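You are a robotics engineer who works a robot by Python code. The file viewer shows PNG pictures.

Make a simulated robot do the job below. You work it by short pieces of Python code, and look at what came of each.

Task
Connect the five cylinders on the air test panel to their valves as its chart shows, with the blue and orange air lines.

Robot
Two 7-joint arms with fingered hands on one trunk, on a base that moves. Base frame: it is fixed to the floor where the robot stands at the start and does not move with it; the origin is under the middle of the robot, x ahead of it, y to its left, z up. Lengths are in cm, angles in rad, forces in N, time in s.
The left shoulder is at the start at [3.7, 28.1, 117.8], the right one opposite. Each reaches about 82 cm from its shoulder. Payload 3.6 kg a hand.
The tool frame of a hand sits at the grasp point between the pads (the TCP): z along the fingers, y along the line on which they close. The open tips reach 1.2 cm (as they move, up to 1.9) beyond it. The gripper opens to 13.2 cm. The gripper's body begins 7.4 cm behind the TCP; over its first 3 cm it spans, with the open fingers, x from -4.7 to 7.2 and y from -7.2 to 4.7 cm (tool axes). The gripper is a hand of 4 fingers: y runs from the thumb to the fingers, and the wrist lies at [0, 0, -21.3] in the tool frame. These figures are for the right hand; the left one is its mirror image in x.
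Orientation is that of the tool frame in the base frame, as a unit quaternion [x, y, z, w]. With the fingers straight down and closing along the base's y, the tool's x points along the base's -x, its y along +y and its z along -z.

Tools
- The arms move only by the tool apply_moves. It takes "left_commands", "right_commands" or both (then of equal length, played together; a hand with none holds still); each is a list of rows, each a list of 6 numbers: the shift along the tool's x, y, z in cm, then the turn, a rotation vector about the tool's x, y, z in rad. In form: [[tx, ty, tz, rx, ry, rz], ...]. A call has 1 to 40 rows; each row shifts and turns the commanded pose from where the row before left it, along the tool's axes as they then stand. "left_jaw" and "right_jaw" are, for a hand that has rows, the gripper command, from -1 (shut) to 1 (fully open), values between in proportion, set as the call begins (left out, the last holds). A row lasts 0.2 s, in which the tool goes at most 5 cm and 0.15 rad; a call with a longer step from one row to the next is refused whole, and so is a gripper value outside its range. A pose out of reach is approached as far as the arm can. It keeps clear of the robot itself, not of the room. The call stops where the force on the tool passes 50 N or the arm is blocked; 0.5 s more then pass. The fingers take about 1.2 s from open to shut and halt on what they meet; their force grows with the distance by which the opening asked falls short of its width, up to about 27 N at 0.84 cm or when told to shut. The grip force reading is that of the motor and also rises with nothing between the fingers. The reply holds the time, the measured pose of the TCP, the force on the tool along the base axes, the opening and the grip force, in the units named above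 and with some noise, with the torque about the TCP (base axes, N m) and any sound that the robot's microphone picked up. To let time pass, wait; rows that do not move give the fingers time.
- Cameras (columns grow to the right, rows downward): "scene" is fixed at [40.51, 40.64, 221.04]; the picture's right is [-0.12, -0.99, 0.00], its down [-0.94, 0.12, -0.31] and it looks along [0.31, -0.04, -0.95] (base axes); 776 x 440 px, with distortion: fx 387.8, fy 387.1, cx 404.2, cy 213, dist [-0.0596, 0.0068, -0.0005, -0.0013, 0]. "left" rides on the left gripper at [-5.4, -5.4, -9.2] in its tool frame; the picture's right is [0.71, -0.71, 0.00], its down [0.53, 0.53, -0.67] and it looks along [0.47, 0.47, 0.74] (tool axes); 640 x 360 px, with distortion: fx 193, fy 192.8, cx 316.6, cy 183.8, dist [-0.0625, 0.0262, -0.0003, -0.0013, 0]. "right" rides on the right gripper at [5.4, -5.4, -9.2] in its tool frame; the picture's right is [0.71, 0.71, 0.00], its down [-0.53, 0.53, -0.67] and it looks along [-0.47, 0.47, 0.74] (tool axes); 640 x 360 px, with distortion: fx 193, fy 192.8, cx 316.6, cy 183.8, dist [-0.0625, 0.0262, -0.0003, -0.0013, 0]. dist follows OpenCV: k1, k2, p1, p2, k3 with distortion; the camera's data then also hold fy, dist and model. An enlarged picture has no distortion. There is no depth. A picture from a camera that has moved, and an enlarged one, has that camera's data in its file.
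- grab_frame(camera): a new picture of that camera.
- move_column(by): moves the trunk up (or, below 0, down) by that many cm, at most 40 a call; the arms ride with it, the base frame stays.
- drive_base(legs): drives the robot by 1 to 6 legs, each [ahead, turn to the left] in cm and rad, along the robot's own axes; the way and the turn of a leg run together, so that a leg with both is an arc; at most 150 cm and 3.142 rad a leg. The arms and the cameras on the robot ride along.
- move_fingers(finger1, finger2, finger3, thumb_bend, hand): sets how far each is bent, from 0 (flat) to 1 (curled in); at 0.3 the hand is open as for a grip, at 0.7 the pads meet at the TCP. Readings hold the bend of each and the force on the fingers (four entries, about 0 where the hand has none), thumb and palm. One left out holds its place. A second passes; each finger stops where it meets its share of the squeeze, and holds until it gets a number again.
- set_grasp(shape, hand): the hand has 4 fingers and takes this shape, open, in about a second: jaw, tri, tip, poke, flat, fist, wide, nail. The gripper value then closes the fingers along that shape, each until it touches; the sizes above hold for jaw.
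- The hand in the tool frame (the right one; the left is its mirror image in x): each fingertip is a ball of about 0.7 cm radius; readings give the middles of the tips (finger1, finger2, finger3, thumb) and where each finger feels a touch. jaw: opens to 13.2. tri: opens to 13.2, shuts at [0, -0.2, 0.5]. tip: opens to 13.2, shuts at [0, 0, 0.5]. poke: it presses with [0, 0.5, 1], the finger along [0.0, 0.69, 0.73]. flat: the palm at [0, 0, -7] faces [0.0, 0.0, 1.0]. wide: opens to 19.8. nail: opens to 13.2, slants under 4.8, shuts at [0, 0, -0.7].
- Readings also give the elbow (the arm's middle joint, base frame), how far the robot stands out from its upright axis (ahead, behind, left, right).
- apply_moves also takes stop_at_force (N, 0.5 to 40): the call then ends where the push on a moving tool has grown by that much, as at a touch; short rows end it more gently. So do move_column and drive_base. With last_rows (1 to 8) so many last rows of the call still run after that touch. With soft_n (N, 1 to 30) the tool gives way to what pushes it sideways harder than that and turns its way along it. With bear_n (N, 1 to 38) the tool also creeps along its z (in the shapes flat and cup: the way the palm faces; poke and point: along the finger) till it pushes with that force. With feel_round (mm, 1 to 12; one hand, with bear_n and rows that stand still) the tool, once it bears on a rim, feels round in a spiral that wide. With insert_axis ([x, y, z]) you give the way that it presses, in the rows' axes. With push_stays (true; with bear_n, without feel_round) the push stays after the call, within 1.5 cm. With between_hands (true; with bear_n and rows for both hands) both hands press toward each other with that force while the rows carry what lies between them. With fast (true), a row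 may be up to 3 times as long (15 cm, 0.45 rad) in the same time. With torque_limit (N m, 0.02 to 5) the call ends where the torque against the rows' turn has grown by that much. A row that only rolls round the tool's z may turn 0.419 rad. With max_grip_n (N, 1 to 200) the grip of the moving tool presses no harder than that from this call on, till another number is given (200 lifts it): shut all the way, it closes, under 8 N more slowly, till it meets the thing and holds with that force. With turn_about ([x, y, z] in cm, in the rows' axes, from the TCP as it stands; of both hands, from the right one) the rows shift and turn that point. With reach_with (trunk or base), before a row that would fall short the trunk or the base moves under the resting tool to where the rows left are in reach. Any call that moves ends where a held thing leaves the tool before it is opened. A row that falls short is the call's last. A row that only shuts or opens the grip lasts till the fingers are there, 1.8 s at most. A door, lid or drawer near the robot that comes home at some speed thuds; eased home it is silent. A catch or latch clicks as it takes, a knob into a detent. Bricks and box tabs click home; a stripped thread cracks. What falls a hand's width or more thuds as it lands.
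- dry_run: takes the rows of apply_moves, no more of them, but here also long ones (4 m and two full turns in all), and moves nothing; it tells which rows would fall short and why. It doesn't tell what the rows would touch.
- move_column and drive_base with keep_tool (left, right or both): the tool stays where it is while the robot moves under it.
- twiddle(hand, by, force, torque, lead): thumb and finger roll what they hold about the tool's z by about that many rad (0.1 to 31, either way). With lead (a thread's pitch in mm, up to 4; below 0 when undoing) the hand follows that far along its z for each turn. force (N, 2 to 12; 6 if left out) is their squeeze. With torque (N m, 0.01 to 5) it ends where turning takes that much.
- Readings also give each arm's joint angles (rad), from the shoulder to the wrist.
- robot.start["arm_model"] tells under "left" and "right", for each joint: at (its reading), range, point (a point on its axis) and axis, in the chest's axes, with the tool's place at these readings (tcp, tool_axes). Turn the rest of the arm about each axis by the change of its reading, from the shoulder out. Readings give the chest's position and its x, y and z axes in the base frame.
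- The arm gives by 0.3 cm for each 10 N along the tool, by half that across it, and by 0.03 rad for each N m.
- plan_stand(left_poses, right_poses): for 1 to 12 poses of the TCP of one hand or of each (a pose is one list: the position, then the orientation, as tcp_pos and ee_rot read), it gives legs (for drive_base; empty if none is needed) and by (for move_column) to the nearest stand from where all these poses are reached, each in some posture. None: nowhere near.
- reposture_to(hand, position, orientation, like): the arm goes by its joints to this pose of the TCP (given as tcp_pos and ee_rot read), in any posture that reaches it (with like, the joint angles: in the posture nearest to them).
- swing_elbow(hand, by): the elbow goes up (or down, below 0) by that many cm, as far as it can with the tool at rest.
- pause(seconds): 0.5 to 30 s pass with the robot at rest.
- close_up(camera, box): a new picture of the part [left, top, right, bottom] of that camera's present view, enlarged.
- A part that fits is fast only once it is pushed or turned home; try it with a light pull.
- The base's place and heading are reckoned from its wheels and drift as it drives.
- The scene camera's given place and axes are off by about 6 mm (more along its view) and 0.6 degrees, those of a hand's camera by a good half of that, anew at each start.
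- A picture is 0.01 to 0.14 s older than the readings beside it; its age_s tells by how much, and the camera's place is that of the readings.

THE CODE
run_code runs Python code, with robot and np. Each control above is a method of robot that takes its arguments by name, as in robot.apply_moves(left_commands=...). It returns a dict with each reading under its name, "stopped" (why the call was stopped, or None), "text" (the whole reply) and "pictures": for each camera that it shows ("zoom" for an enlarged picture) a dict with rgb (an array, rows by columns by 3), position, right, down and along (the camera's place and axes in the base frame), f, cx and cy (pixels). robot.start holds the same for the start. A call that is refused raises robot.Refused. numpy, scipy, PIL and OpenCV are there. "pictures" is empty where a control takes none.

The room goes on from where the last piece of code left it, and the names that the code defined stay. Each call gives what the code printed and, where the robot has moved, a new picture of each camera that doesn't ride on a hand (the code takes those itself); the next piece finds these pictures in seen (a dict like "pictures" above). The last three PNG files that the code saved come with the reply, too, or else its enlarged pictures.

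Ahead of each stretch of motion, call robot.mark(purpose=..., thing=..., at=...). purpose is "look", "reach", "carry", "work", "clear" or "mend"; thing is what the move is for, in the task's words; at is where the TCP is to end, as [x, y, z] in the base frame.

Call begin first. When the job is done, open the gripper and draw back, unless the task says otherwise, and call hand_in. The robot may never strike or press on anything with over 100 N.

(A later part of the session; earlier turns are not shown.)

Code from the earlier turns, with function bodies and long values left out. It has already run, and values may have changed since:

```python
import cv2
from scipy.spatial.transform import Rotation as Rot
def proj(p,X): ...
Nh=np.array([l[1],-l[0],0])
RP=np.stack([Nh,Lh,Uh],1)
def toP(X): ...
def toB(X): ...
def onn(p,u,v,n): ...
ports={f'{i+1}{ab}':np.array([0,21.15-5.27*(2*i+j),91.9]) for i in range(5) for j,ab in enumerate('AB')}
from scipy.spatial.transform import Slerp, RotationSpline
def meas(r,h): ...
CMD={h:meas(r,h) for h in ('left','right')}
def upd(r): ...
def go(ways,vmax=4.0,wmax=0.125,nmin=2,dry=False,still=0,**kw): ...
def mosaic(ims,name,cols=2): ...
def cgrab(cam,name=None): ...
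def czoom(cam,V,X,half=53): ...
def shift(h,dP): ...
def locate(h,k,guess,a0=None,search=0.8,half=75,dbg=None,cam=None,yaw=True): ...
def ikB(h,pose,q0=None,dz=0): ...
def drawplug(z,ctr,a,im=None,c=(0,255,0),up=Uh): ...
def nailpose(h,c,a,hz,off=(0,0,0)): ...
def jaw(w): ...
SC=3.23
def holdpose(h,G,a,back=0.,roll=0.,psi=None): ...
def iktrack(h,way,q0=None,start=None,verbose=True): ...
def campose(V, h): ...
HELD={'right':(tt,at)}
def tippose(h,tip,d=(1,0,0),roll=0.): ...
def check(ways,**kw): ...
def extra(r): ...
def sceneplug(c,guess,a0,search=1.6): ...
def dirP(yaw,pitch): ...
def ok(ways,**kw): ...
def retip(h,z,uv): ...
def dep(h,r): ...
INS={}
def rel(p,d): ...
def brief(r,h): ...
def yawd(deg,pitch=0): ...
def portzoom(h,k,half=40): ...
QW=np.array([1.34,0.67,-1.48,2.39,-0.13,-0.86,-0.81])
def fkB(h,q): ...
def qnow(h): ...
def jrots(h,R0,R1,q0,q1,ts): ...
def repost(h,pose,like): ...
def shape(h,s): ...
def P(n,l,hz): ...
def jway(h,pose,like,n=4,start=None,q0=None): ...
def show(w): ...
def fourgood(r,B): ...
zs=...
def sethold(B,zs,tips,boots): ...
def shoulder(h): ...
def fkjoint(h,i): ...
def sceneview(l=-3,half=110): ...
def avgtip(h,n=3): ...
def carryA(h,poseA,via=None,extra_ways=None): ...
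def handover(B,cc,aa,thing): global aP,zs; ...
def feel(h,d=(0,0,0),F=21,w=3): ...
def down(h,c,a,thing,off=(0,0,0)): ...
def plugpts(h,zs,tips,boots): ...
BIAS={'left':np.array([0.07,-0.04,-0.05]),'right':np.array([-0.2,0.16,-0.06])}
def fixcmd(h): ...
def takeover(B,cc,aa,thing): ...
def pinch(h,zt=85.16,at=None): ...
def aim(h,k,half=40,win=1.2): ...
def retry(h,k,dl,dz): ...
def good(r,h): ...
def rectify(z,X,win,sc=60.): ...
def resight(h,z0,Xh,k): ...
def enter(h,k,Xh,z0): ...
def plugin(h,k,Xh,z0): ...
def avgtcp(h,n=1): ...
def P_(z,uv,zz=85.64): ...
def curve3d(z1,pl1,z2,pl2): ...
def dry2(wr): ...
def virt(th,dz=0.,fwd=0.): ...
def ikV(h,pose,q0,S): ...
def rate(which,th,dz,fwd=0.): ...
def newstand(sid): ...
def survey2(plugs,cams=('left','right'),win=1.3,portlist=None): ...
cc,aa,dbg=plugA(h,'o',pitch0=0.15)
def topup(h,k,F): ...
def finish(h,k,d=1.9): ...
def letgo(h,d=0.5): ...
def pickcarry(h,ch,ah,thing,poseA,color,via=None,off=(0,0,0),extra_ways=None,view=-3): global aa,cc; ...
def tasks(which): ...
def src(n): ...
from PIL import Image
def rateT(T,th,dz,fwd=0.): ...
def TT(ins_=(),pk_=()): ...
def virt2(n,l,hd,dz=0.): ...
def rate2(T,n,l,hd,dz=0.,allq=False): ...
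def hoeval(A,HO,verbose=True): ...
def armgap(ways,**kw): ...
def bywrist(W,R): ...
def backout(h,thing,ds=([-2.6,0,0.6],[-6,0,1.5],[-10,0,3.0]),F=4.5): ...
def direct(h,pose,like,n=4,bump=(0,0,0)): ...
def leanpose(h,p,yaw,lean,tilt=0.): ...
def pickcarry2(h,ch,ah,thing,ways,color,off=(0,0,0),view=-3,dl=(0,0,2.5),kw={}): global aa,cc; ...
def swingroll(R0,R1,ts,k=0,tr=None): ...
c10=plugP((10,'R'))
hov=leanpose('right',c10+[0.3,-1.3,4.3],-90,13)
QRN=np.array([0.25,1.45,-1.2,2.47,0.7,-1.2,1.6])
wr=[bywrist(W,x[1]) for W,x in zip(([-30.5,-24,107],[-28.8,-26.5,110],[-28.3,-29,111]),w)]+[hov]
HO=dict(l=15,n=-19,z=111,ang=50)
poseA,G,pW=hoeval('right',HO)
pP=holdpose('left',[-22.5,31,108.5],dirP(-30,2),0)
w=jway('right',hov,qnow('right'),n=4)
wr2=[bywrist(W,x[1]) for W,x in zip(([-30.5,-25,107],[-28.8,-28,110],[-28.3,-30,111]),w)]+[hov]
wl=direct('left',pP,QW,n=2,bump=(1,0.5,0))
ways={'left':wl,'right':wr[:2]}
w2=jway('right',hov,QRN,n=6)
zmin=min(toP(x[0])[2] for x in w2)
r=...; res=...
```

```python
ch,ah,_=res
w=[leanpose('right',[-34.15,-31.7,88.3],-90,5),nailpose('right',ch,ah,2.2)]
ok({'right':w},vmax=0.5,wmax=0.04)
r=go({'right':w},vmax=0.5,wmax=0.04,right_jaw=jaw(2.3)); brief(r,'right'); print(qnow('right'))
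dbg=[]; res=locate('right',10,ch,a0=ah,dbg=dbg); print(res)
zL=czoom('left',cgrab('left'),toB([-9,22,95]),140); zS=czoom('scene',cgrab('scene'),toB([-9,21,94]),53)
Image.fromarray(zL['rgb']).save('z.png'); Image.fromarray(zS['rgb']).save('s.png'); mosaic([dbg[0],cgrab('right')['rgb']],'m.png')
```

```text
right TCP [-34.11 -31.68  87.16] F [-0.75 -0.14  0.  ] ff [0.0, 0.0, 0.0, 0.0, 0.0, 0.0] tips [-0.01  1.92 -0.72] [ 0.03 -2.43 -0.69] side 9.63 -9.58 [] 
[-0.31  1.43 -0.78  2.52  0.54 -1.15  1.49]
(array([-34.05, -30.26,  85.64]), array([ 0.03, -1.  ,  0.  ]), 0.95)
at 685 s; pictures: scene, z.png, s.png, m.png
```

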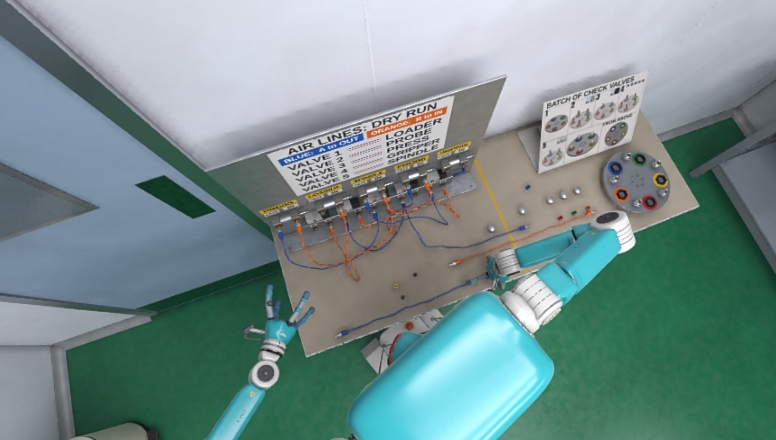

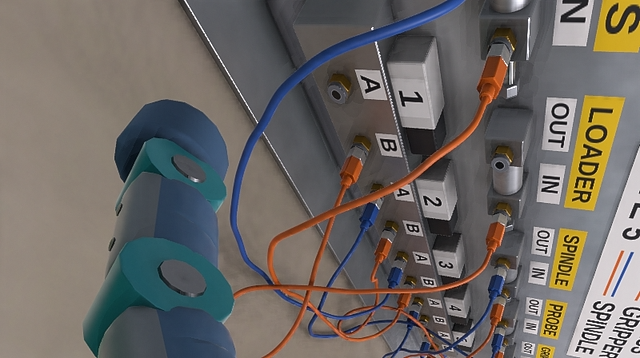

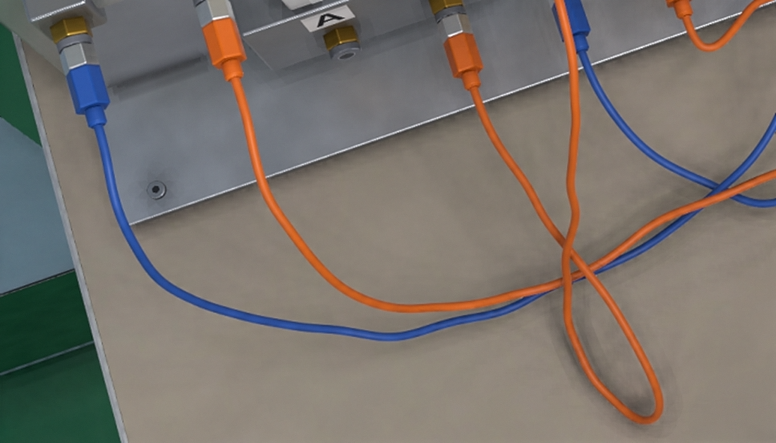

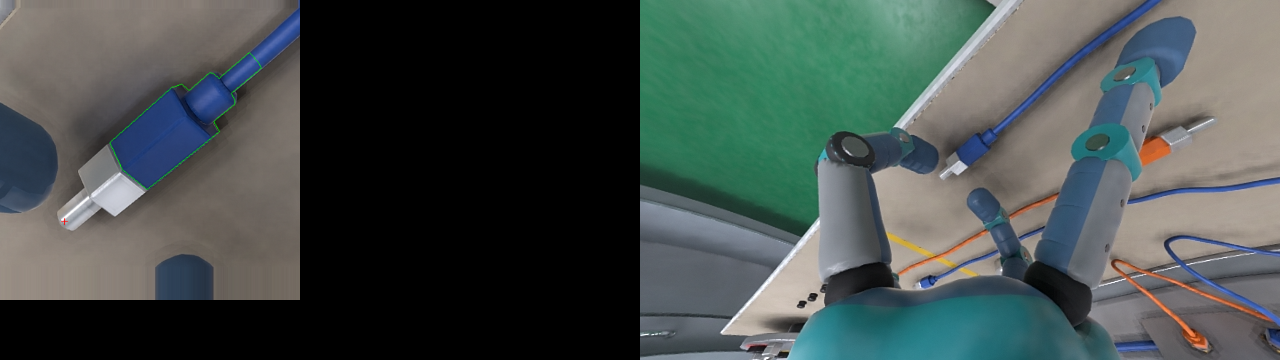

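```python
print('orange'); curve3d(zL,[(482,108),(460,140),(420,170),(370,198),(320,218),(280,238),(270,265),(285,290)],zS,[(236,80),(245,120),(258,170),(285,225),(320,268),(360,297),(410,308),(480,301),(560,285),(620,250)])
print('blue'); curve3d(zL,[(455,5),(400,28),(340,50),(290,85),(255,140),(236,200),(240,250)],zS,[(98,125),(110,180),(130,240),(165,285),(220,310),(300,327),(390,337),(450,322),(520,305),(600,272)])
wA=[leanpose('right',[-32.3,-28,91],-90,10,2),leanpose('right',[-30.5,-17,101.5],-90,19,4),leanpose('right',[-31,-4,112.5],-88,12,6),leanpose('right',[-28.5,10,116],-74,3,8),poseA]
pW=holdpose('left',G,dirP(-50,2),12.5); pW=rel((pW[0],Rot.from_euler('z',12,degrees=True).as_matrix()@pW[1]),[0.5,0,-1]); sb=Slerp([0,1],Rot.from_matrix([CMD['left'][1],pW[1]]))
p0=toP(CMD['left'][0]); p1=toP(pW[0]); print(p0,p1)
wB=[(toB(p0+(p1-p0)*np.array(t)),sb(t[2]).as_matrix()) for t in ([0.05,0.02,0.05],[0.25,0.1,0.25],[0.55,0.2,0.55],[0.85,0.4,0.85])]+[pW]
ways={'right':wA,'left':wB}; print(check(ways,vmax=3.0)); iktrack('right',wA); iktrack('left',wB); print(armgap(ways,vmax=3.0))
```

```text
orange
(482, 108) [ -4.29  24.18 104.72] res 0.01 idx 5
(460, 140) [ -7.09  24.39 104.21] res 0.01 idx 30
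(420, 170) [ -9.42  24.32 102.54] res 0.02 idx 54
(370, 198) [-11.25  23.84 100.  ] res 0.03 idx 76
(320, 218) [-12.45  22.99  96.84] res 0.01 idx 96
(280, 238) [-12.98  21.01  93.11] res 0.01 idx 120
(270, 265) [-13.17  17.61  90.36] res 0.00 idx 151
(285, 290) [-13.36  14.34  89.93] res 0.00 idx 178
blue
(455, 5) [ -6.28  30.36 104.33] res 0.01 idx 20
(400, 28) [ -8.24  30.63 102.48] res 0.01 idx 38
(340, 50) [ -9.41  30.46 100.  ] res 0.01 idx 52
(290, 85) [-10.43  29.54  97.41] res 0.01 idx 68
(255, 140) [-11.62  27.38  94.62] res 0.00 idx 91
(236, 200) [-12.92  24.12  91.76] res 0.00 idx 120
(240, 250) [-13.25  19.12  88.72] res 0.00 idx 158
[-22.95  31.26 108.69] [-27.36  25.56 114.87]
right hand would fall short: row 5, 6, 8, 9, 10, 11, 12, 13 (row 5: joint 4, 6 at its end (1 is at the shoulder); short by 3.0 cm and 0.035 rad; another posture of the arm reaches the last pose; with reach_with the robot looks for a place from which the rows are in reach)
right err 0.14 min|q6| 1.30 [-0.22  1.31 -0.52  2.51  0.99 -1.39  1.32] elbow [-36.65 -55.54 119.31]
right err 0.65 min|q6| 1.67 [ 0.26  0.84 -0.4   2.51  1.44 -2.01  1.65] elbow [-28.15 -43.95 108.83]
right err 0.27 min|q6| 2.01 [ 0.94  0.55 -0.63  2.41  1.65 -2.01  2.19] elbow [-15.86 -26.79 115.97]
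right err 0.00 min|q6| 1.97 [ 1.26  0.28 -0.77  1.97  1.45 -1.97  1.87] elbow [-15.63 -14.98 122.07]
right err 0.00 min|q6| 1.81 [ 1.29  0.29 -0.88  1.55  1.34 -1.81  1.05] elbow [-15.58 -14.58 122.8 ]
left err 0.00 min|q6| 0.24 [ 1.    1.4  -1.48  2.25 -0.66 -0.24 -0.37] elbow [-60.75  57.26 129.31]
left err 0.00 min|q6| 0.21 [ 1.02  1.44 -1.48  2.29 -0.65 -0.21 -0.37] elbow [-61.48  57.32 130.27]
left err 0.00 min|q6| 0.16 [ 1.04  1.5  -1.46  2.34 -0.64 -0.16 -0.36] elbow [-62.73  57.35 131.62]
left err 0.01 min|q6| 0.13 [ 1.1   1.54 -1.47  2.4  -0.62 -0.13 -0.36] elbow [-63.51  57.26 133.08]
left err 0.01 min|q6| 0.19 [ 1.28  1.49 -1.65  2.48 -0.48 -0.25 -0.47] elbow [-61.07  56.98 134.46]
[54.9 53.3 51.3 48.9 46.5 44.2 41.9 39.7 37.8 35.9 34.1 32.3 30.3 28.2 25.9 23.1 20.2 17.2 14.8 12.6 10.6  9.2  8.6  8.5]
at 685 s; pictures: scene
```

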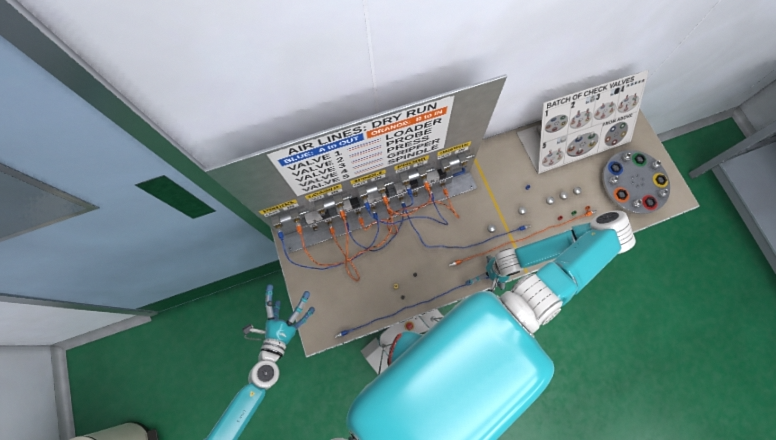

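```python
wA=[leanpose('right',[-30.8,-28.5,90.5],-90,10,2),leanpose('right',[-28,-17,100],-90,16,4),leanpose('right',[-29.5,-4,111.5],-88,9,6),leanpose('right',[-28.5,10,116],-74,2,8),poseA]
ways={'right':wA,'left':wB}; print(check(ways,vmax=3.0)); iktrack('right',wA)
sv=CMD['right']; pl=nailpose('right',res[0],res[1],0.3); print(check({'right':[pl,rel(pl,[1.0,0.5,2.0])]+wA},vmax=3.0))
```

```text
every row is in reach
right err 0.01 min|q6| 1.19 [-0.06  1.42 -0.7   2.47  1.04 -1.25  1.35] elbow [-33.45 -55.25 122.42]
right err 0.00 min|q6| 1.33 [ 0.45  1.12 -0.68  2.46  1.44 -1.65  1.62] elbow [-24.18 -47.06 116.97]
right err 0.00 min|q6| 1.70 [ 1.02  0.69 -0.75  2.41  1.62 -1.86  2.13] elbow [-14.51 -29.35 119.58]
right err 0.00 min|q6| 1.86 [ 1.33  0.35 -0.86  1.98  1.51 -1.86  1.89] elbow [-14.6  -15.93 124.87]
right err 0.01 min|q6| 1.74 [ 1.34  0.33 -0.96  1.55  1.41 -1.74  1.07] elbow [-14.97 -15.07 124.54]
every row is in reach
at 685 s; pictures: scene
```

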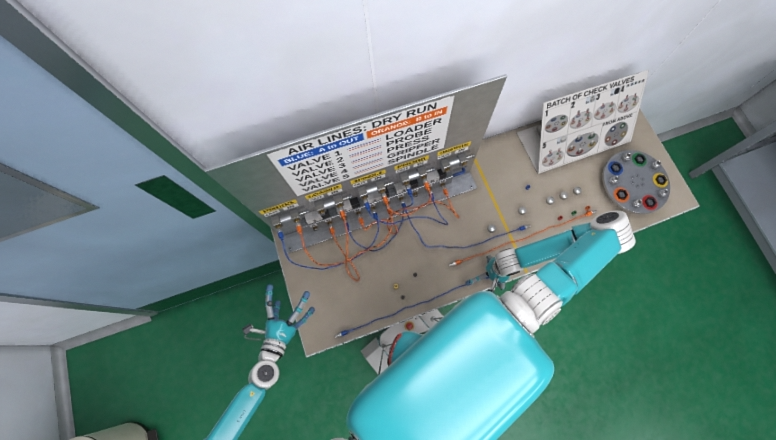

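```python
ch,ah,_=res
done=pickcarry2('right',ch,ah,'blue air line (right plug, for valve 1 A)',ways,'b',view=8,dl=(0.5,0.2,1.9),kw=dict(left_jaw=jaw(4.8))); print(done,qnow('left'),qnow('right'))
```

```text
right TCP [-33.93 -31.44  85.25] F [-0.98  0.63  0.4 ] ff [0.2, 0.1, 0.0, 0.0, 0.0, 0.0] tips [-0.01  1.84 -0.74] [ 0.   -1.87 -0.76] side 9.25 -9.5 [] 
tcp [-33.96 -31.7   85.39] move [-0.06  0.16 -0.23]
right TCP [-34.1  -31.2   85.28] F [0.12 0.08 4.9 ] ff [0.0, 4.7, 1.4, 0.0, 4.5, 0.0] tips [ 0.05  1.25 -0.73] [ 0.03 -1.02 -0.74] side 9.18 -8.77 [] 
[None, [0.0, 0.81, -0.39], [-8.77, 0.02, 0.2], [-0.01, -0.62, -0.43]]
right TCP [-33.63 -31.15  86.98] F [ 0.58  0.28 -0.9 ] ff [0.0, 4.4, 0.0, 0.1, 4.4, 0.1] tips [ 0.05  1.25 -0.73] [ 0.03 -1.02 -0.74] side 8.04 -7.92 [] 
[None, [0.0, 0.74, -0.29], None, [0.13, -0.51, -0.32]]
right TCP [-18.98  15.16 111.09] F [ 0.6   0.38 -0.3 ] ff [0.0, 4.8, 0.0, 0.0, 4.5, 0.1] tips [ 0.05  1.25 -0.73] [ 0.03 -1.02 -0.74] side 8.01 -7.92 [] 
[]
A-held: centre [-19.68  16.17 111.48] yaw/pitch [-51.91  -2.71] q 4.39 shift [ 0.06 -0.01] pinch at s=1.87
True [ 1.27  1.49 -1.65  2.48 -0.48 -0.26 -0.47] [ 1.4   0.37 -1.05  1.55  1.48 -1.65  1.08]
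at 695 s; pictures: scene, m.png
```

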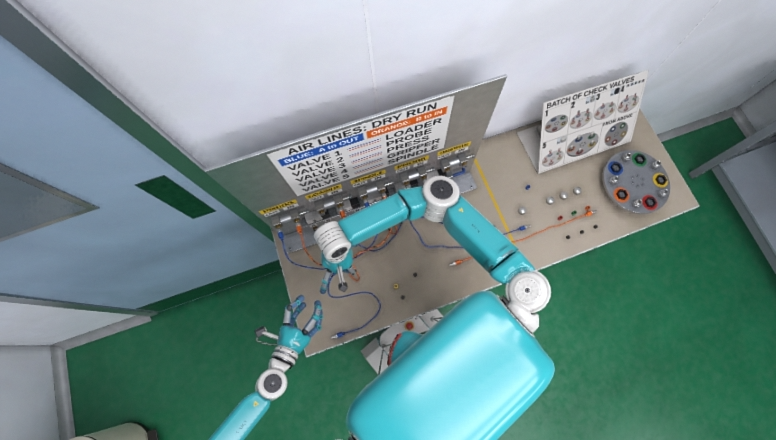

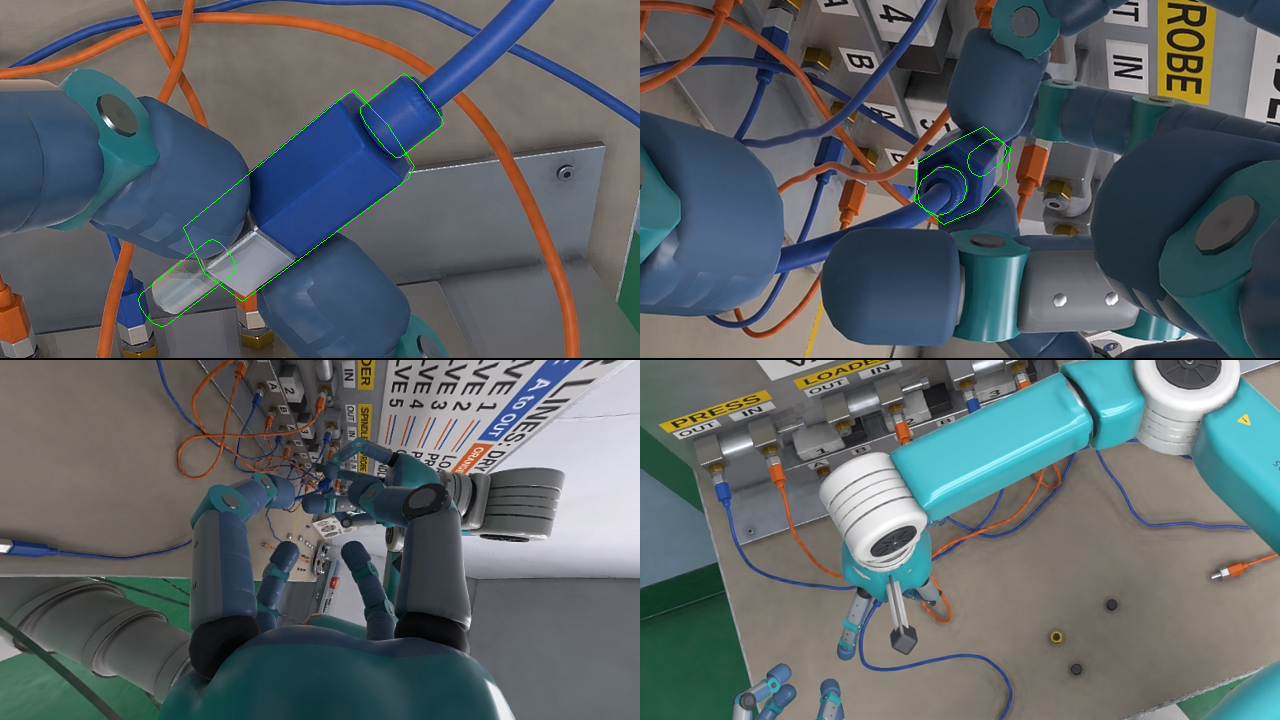

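```python
print(handover('left',cc,aa,'blue air line (plug for valve 1 A)')); print(qnow('left'),qnow('right'))
```

```text
pre-grasp error [0.01 0.12 0.14]
left TCP [-20.09  16.66 111.58] F [-0.49  0.11  0.7 ] ff [0.0, 0.0, 0.1, 0.0, 0.2, 0.0] tips [-0.02  2.3   0.46] [-0.01 -2.23  0.57] side -2.38 2.39 [] 
right TCP [-18.99  15.17 110.98] F [ 0.81 -0.49 -2.5 ] ff [0.0, 5.2, 0.0, 0.1, 5.4, 0.0] tips [ 0.05  1.25 -0.73] [ 0.03 -1.02 -0.74] side 8.01 -7.92 [] 
left TCP [-20.08  16.68 111.63] F [-0.21  1.79  2.8 ] ff [14.7, 16.0, 13.1, 0.1, 20.2, 0.0] tips [0.03 1.13 0.48] [ 0.03 -1.02  0.48] side -1.15 0.93 [] 
right TCP [-19.02  15.19 110.95] F [ 0.33  0.54 -3.  ] ff [0.1, 5.4, 0.0, 0.1, 4.2, 0.0] tips [ 0.05  1.15 -0.57] [ 0.03 -1.02 -0.74] side 8.01 -7.92 [] 
[[-1.15, 0.02, 0.46], [0.03, 1.13, 0.48], [0.93, -0.05, 0.38], [0.03, -1.02, 0.48]]
left TCP [-20.08  16.67 111.57] F [-0.12 -1.   -0.6 ] ff [15.2, 16.4, 11.9, 0.0, 17.7, 0.0] tips [0.05 1.04 0.59] [ 0.03 -1.02  0.48] side -1.15 0.93 [] 
right TCP [-16.53  12.05 118.08] F [-0.17  1.06 -0.6 ] ff [0.0, 0.0, 0.0, 0.0, 0.0, 0.1] tips [ 0.06  2.12 -0.58] [ 0.   -2.06 -0.54] side 9.59 -9.51 [] 
True
[ 1.48  1.05 -1.76  2.15 -0.35 -0.14 -0.52] [ 1.47  0.48 -0.95  1.57  1.6  -1.76  1.04]
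at 701 s; pictures: scene, m.png
```

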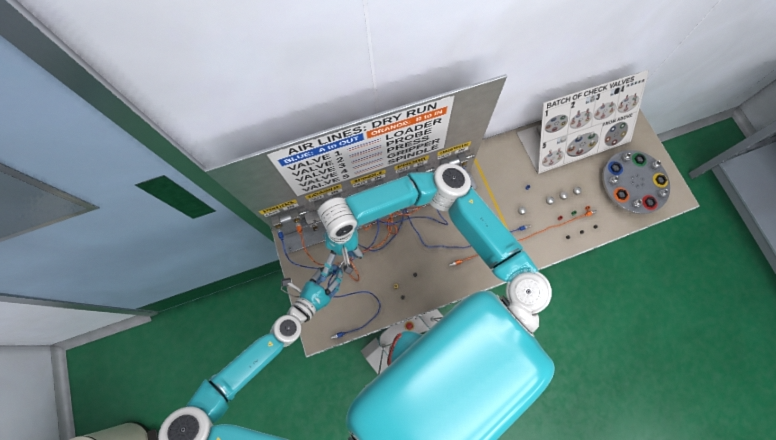

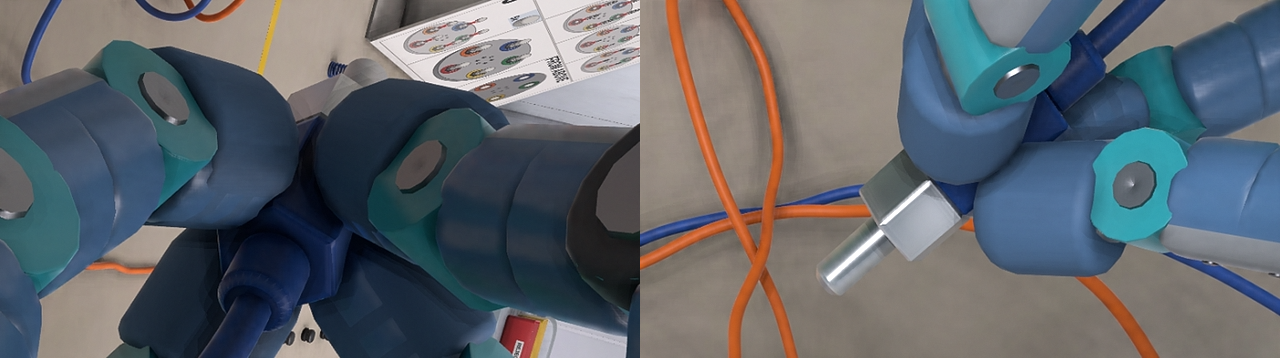

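```python
h='left'; k='1A'
ims=sethold(h,zs,[(366,81),(189,282)],[(249,303),(451,48)])
wl=[tippose(h,[-16.5,16.5,105],yawd(-32,-2)),tippose(h,[-12,18.2,99],yawd(-13,-1)),tippose(h,[-6.5,19.2,95],yawd(-3,0)),tippose(h,ports[k]+[-2,0,0])]
pP=holdpose('right',[-20,-11,104.5],dirP(78,2),0)
Rs,res_=swingroll(CMD['right'][1],pP[1],[0.2,0.4,0.58,0.72],0); print(res_)
if res_>0: Rs,res_=swingroll(CMD['right'][1],pP[1],[0.2,0.4,0.58,0.72],-1)
wr=[bywrist(W,R) for W,R in zip(([-17.5,4,138],[-19,-4,134],[-20.5,-10,129],[-22,-13,125]),Rs)]
ways={'left':wl,'right':wr}; print([toP(x[0]).round(1) for x in wr]); print(check(ways,vmax=2.6)); iktrack('left',wl); iktrack('right',wr); print(armgap(ways,vmax=2.6))
print(check({h:wl+[tippose(h,ports[k]+[2.5,0,0])]}))
mosaic(ims,'m.png')
```

```text
tip [-17.69  13.71 110.8 ] yaw/pitch [-52.18  -7.43] tool tip [ 0.56 -0.62  3.66] a [ 0.22 -0.21  0.95] shift [-0.08 -0.11 -0.11] res 1.0
-3.094293671358577
[array([-18.1,  10.8, 117.8]), array([-18.3,   7.1, 115.8]), array([-18.7,   4.4, 113.4]), array([-19.3,   3.5, 111.9])]
every row is in reach
left err 0.00 min|q6| 0.27 [ 1.19  0.94 -1.73  2.19 -0.47 -0.65 -0.53] elbow [-47.5   52.47 125.54]
left err 0.00 min|q6| 0.78 [ 1.04  0.69 -1.69  1.99 -0.45 -1.01 -0.54] elbow [-44.79  47.88 118.29]
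left err 0.00 min|q6| 1.03 [ 0.99  0.49 -1.65  1.68 -0.45 -1.06 -0.48] elbow [-42.74  43.07 114.62]
left err 0.00 min|q6| 0.94 [ 0.98  0.39 -1.63  1.4  -0.47 -0.94 -0.4 ] elbow [-41.67  40.28 113.41]
right err 0.00 min|q6| 1.59 [ 1.35  0.61 -0.89  1.87  1.49 -1.59  0.54] elbow [-12.76 -22.86 128.28]
right err 0.00 min|q6| 1.37 [ 1.15  0.81 -0.85  2.17  1.35 -1.37 -0.04] elbow [-13.48 -31.02 125.19]
right err 0.00 min|q6| 1.10 [ 0.97  0.99 -0.86  2.35  1.16 -1.1  -0.58] elbow [-15.96 -37.99 123.18]
right err 0.00 min|q6| 0.87 [ 0.85  1.08 -0.93  2.44  0.92 -0.87 -0.94] elbow [-18.03 -41.53 122.18]
[ 5.3  6.1  7.2  8.3  9.4 10.5 11.2 11.8 12.4 12.9 13.3 13.7 14.1 14.4 14.7 15.1 15.5 15.4 15.4 15.5 15.5]
every row is in reach
at 701 s; pictures: scene, m.png
```

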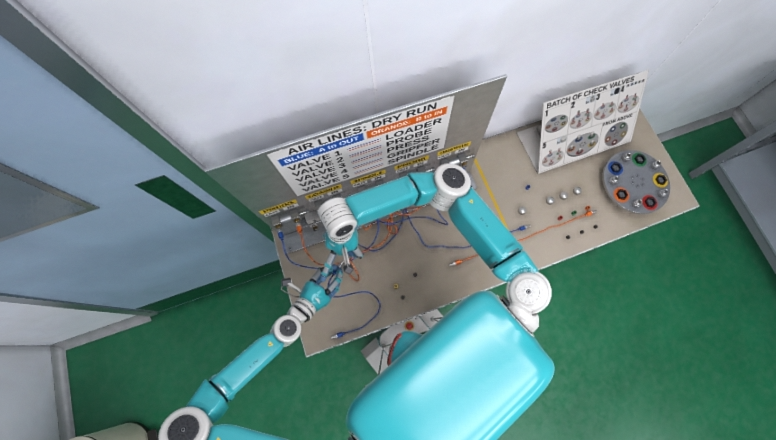

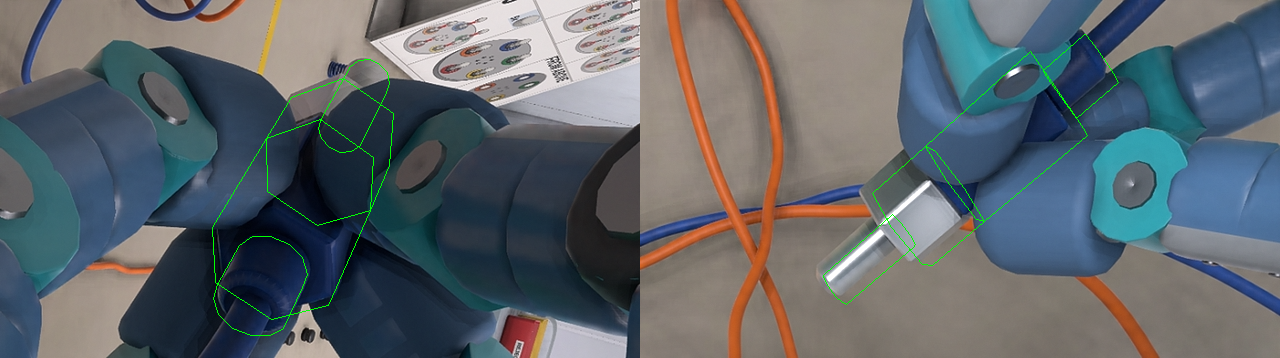

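```python
wl[0]=tippose(h,[-15,17.3,106],yawd(-32,-2)); ways={'left':wl,'right':wr}; ok(ways,vmax=2.4)
robot.mark(purpose='carry',thing='blue air line to valve 1 A',at=[float(x) for x in tippose(h,ports[k]+[1.3,0,0])[0]])
r=go(ways,vmax=2.4); brief(r,h); brief(r,'right'); print(extra(r),qnow(h),qnow('right'))
Xh,Tp,z,im,d=aim(h,k); print(Xh-ports[k],Tp)
mosaic([z['rgb'],im,cgrab(h)['rgb'],sceneview(15,80)],'m.png')
```

```text
left TCP [-5.64 21.13 92.4 ] F [ 1.01 -0.54 -0.7 ] ff [12.6, 13.3, 8.6, 0.1, 13.8, 0.0] tips [0.05 1.04 0.59] [ 0.02 -0.94  0.64] side -1.27 0.89 [] 
right TCP [-19.22   3.5  111.79] F [-0.45 -0.62  0.2 ] ff [0.1, 0.0, 0.1, 0.0, 0.1, 0.0] tips [ 0.06  2.12 -0.58] [ 0.   -2.06 -0.54] side 9.59 -9.51 [] 
[] [ 1.02  0.4  -1.67  1.42 -0.45 -0.95 -0.37] [ 0.84  1.07 -0.91  2.44  0.93 -0.89 -0.94]
hole - nominal [-0.   -0.09 -1.19] sd [0. 0. 0.] score 0.08 tip - hole [-1.93  0.12  1.21] model tip px [290. 236.]
[-0.   -0.09 -1.19] [-1.93 21.08 92.07]
at 706 s; pictures: scene, m.png
```

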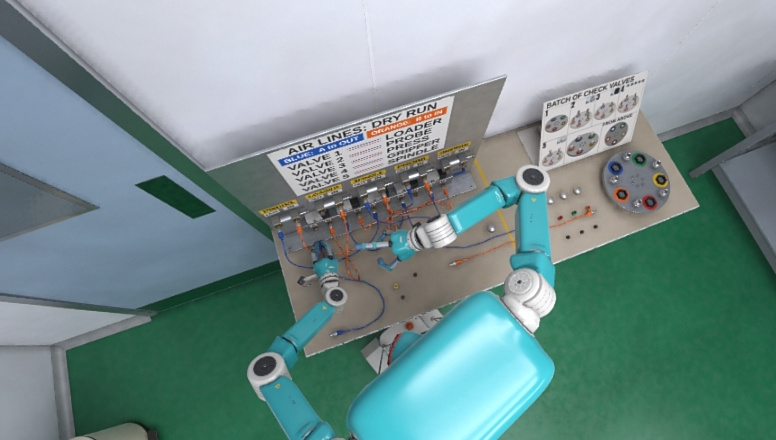

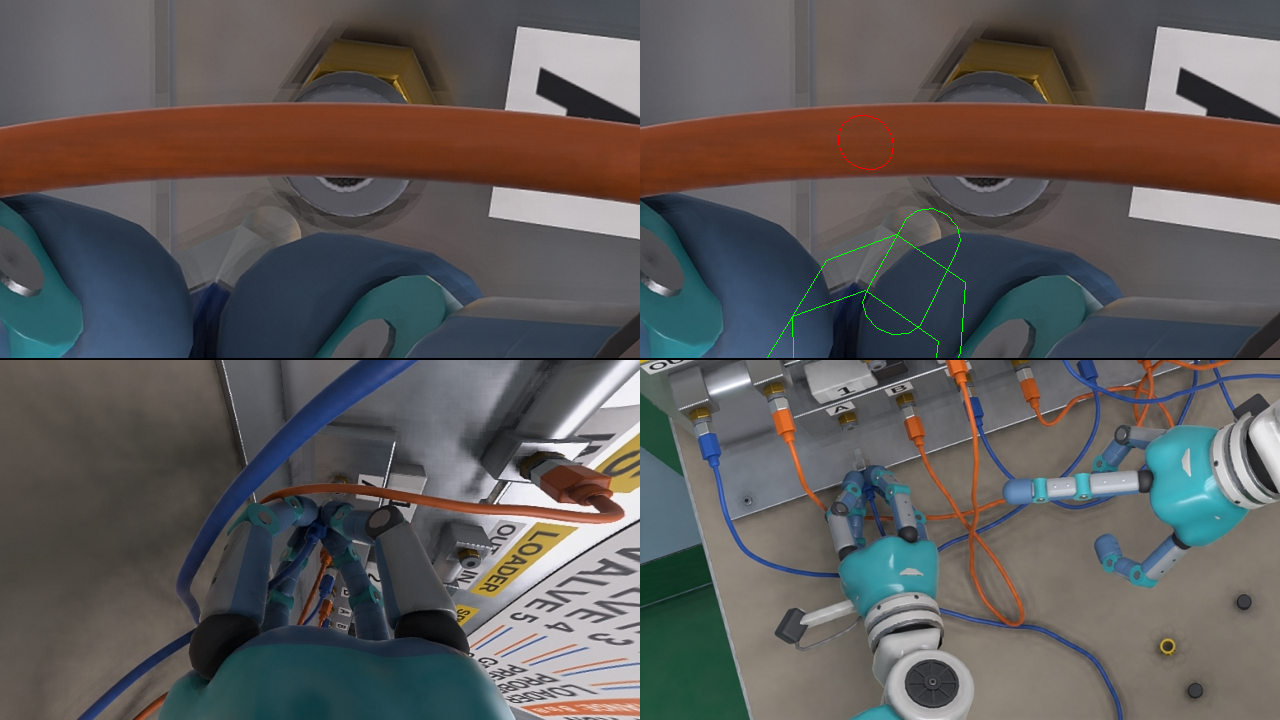

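```python
def ringdraw(z,Xp,im=None,sc=1,off=(0,0)):
    im=z['rgb'].copy() if im is None else im
    for rad,c in ((0.31,(255,0,0)),(0.41,(0,255,0)),(0.76,(255,255,0))):
        pts=np.array([proj(z,toB(Xp+[0,rad*np.cos(t),rad*np.sin(t)]))[:2] for t in np.linspace(0,2*np.pi,48)])
        cv2.polylines(im,[np.round((pts-off)*sc).astype(np.int32)],True,c,1)
    return im
Xg=toP(onn(z,344,152,0)) if True else None
print(Xg,Xg-ports[k])
crop=cv2.resize(z['rgb'][20:280,190:470],None,fx=3,fy=3,interpolation=cv2.INTER_CUBIC)
crop=np.clip(crop.astype(float)*1.5,0,255).astype(np.uint8)
Image.fromarray(np.hstack([crop,ringdraw(z,Xg,crop.copy(),3,(190,20))])).save('m.png')
```

```text
[ 0.   21.04 92.15] [ 0.   -0.    0.11]
at 706 s; pictures: m.png
```

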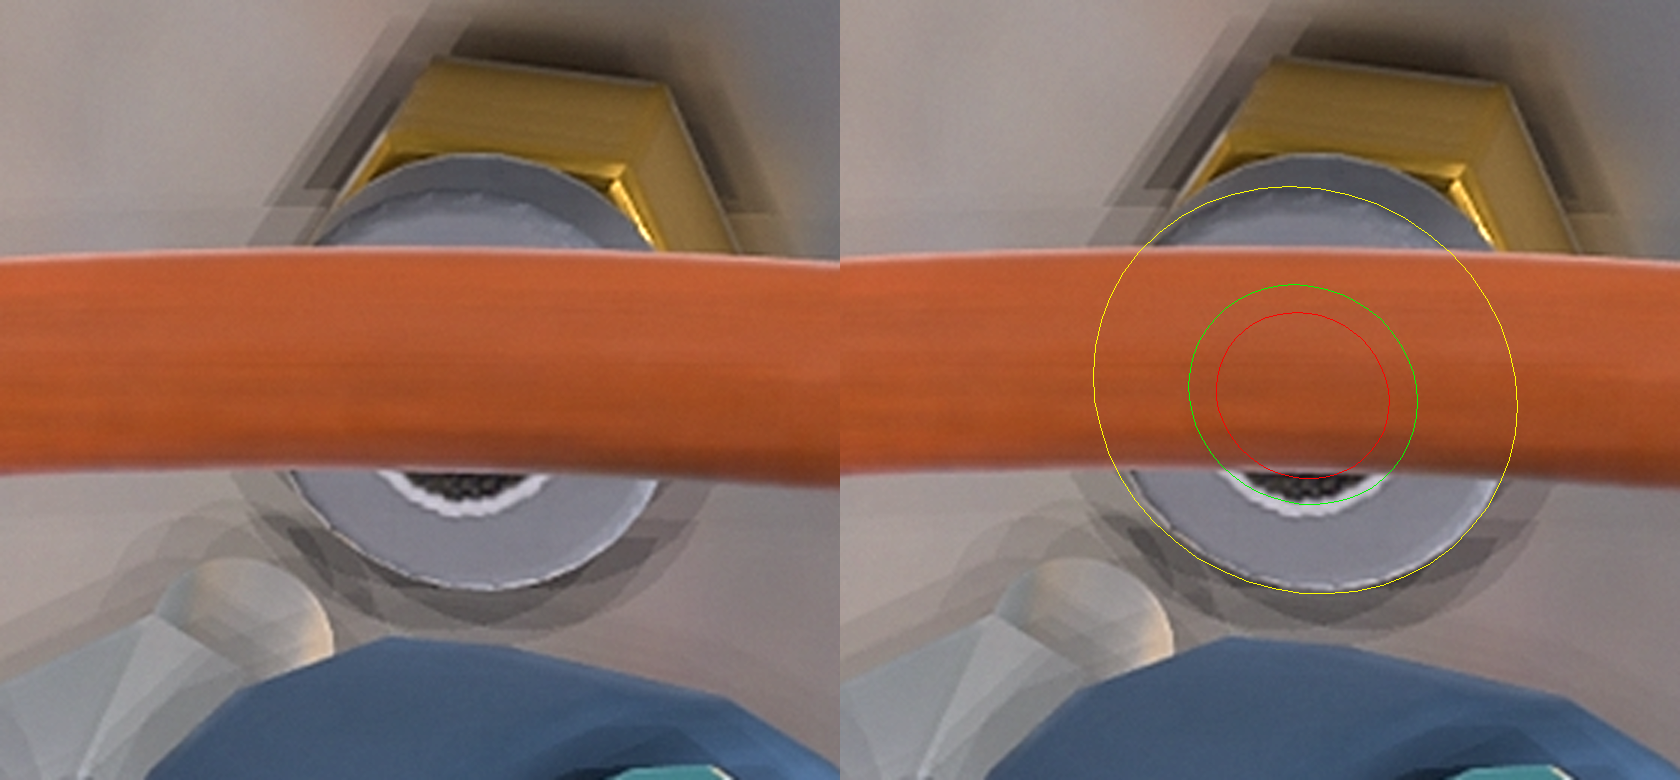

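```python
Xh=toP(onn(z,345,152.5,0)); retip(h,z,(272,235))
def enter1(h,k,Xh):
    p,R=CMD[h]; tt,at=HELD[h]; Q=Rot.align_vectors([Nh],[R@at])[0].as_matrix(); R2=Q@R; X=Xh+BIAS[h]
    e0=avgtip(h,1)-toP(p+R@tt); off=np.array([-e0[0],-0.4*e0[1],0.07-0.4*e0[2]])
    def at_(dn): return (toB(X+off+[dn,0,0])-R2@tt,R2)
    robot.mark(purpose='work',thing='push the air line plug into '+k.replace('_',' '),at=[float(x) for x in at_(1.35)[0]])
    INS['off']=np.zeros(3); INS['X']=X
    r=go({h:[at_(-1.1),at_(-0.65)]},vmax=0.7,wmax=0.05); return dep(h,r)
z0=z; T=enter1(h,k,Xh)
d,s,tip,z1=resight(h,z0,Xh,k); print(d,s,tip,Xh)
im=ringdraw(z1,Xh); p,R=campose(z1,h); tt,at=HELD[h]; im=drawplug(z1,p+R@(tt-at*SC),R@at,im=im)
Image.fromarray(cv2.resize(np.clip(np.hstack([z1['rgb'][:,140:520],im[:,140:520]]).astype(float)*1.4,0,255).astype(np.uint8),None,fx=2,fy=2,interpolation=cv2.INTER_CUBIC)).save('m.png')
```

```text
tip moved by [-0.04  0.   -0.17]
tip-mouth [-0.64 -0.04  0.03] F [0.2  0.88 0.5 ] stop None []
[ 0.    0.18 -0.37] 0.21641932427883148 [-0.45 20.96 92.25] [-0.   21.04 92.16]
at 706 s; pictures: scene, m.png
```

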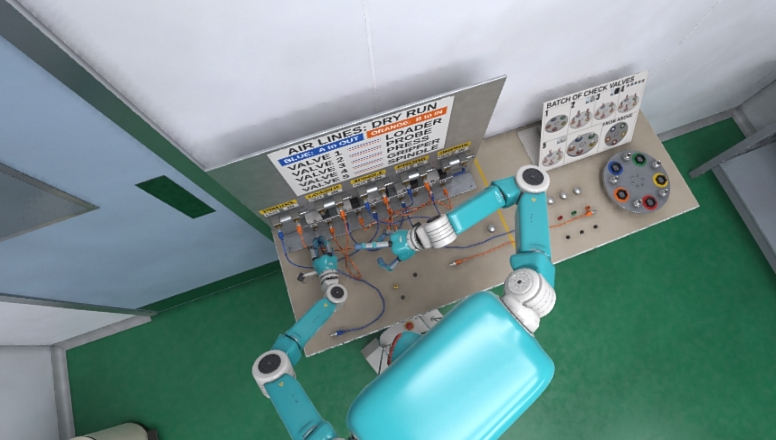

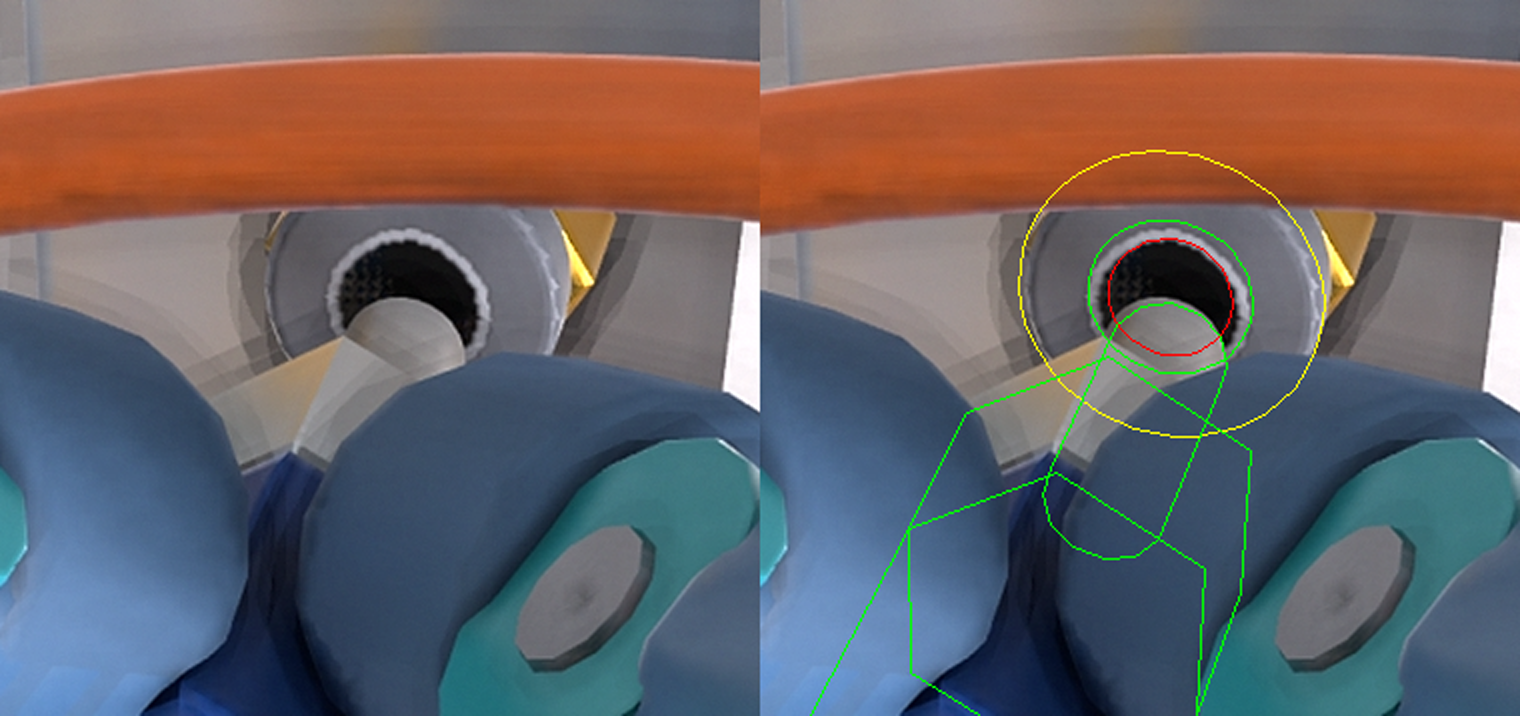

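```python
def enter2(h,k,e):
    c=-0.9*np.array(e,float); c[0]=0.25; Rm=CMD[h][1]; rest=1.15-e[0]-0.25
    rows=[[float(x) for x in np.r_[Rm.T@(RP@d_),0,0,0]] for d_ in [c]+[np.array([rest/5,0,0])]*5]
    r=upd(robot.apply_moves(**{h+'_commands':rows},stop_at_force=9)); CMD[h]=meas(r,h) if r['stopped'] else shift(h,c+[rest,0,0])
    return dep(h,r)
X1=toP(onn(z1,344.5,152.5,0)); e=tip-(X1+BIAS[h]); print(e)
T=enter2(h,k,e); ims=[portzoom(h,k,30)['rgb']]; done=False
if T[0]>0.42: done=finish(h,k,d=1.55); ims.append(portzoom(h,k)['rgb'])
mosaic(ims+[cgrab(h)['rgb'],sceneview(15,70)],'m.png')
```

```text
[-0.52  0.    0.1 ]
tip-mouth [ 0.62 -0.11 -0.05] F [-8.81  0.05  1.3 ] stop None []
tip-mouth [ 1.34 -0.12 -0.12] F [-24.2    2.73   5.8 ] stop None ['heard: snap']
tip-mouth [ 1.12 -0.08 -0.02] F [ 7.4  -1.27  0.1 ] stop None []
DONE ['1A', '1B', '2A', '2B', '3A', '3B', '4A', '5A', '5B', 'LOADER_IN', 'PRESS_IN', 'PRESS_OUT', 'PROBE_IN', 'PROBE_OUT', 'SPINDLE_IN', 'SPINDLE_OUT']
at 711 s; pictures: scene, m.png
```

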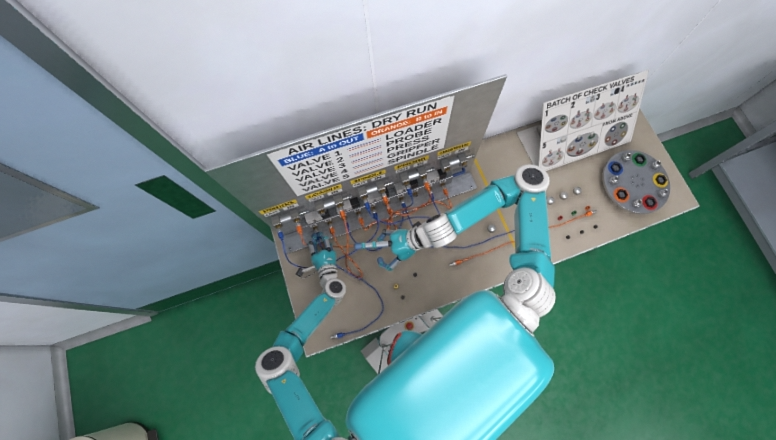

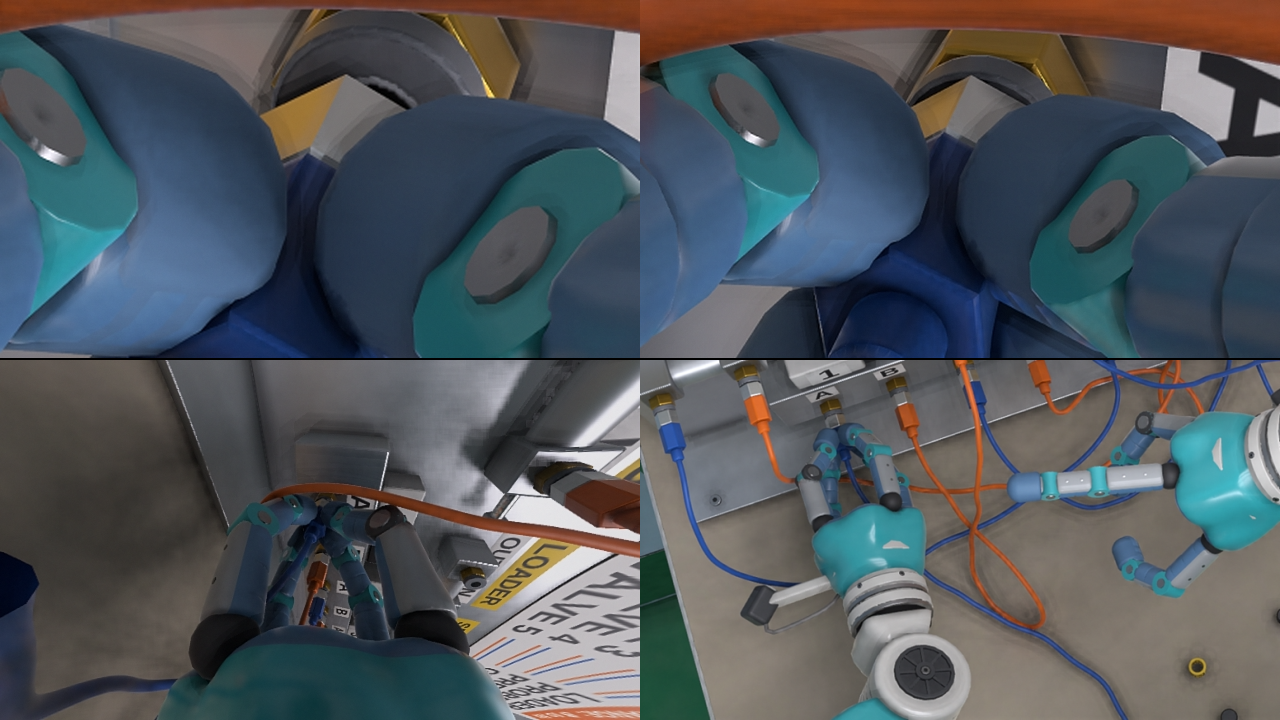

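```python
r=backout('left','blue air line in valve 1 A',ds=([-2.6,0,0.8],[-7,-1.3,3],[-12,-2.0,7]))
fixcmd('left')
cs,as_,ims=sceneplug('b',[-35.3,24.3,85.64],[0,1,0],search=2.0)
mosaic([cgrab('left')['rgb'],sceneview(15,80)]+ims,'m.png')
```

```text
left TCP [-2.46 20.86 92.29] F [-0.39 -1.25  1.  ] ff [0.0, 0.0, 0.0, 0.1, 0.0, 0.0] tips [0.04 2.5  0.48] [-0.01 -2.68  0.45] side -2.85 2.53 [] 
!! left stopped stopped in row 2 (left hand): the held thing left the tool; the commanded pose is now the measured one err 13.439993824143327 0.004507532211689867
left TCP [-3.24 20.82 92.42] F [-0.03  0.31  1.2 ] ff [0.1, 0.0, 0.1, 0.1, 0.0, 0.1] tips [0.08 2.72 0.61] [-0.01 -2.59  0.42] side -2.75 2.45 [] stopped in row 2 (left hand): the held thing left the tool; the commanded pose is now the measured one
['stopped in row 2 (left hand): the held thing left the tool; the commanded pose is now the measured one']
left cmd offset [ 0.1  -0.06  0.35]
scene fit [-35.64  24.49  85.64] [0.11 0.99 0.  ] 0.89
at 713 s; pictures: scene, m.png
```

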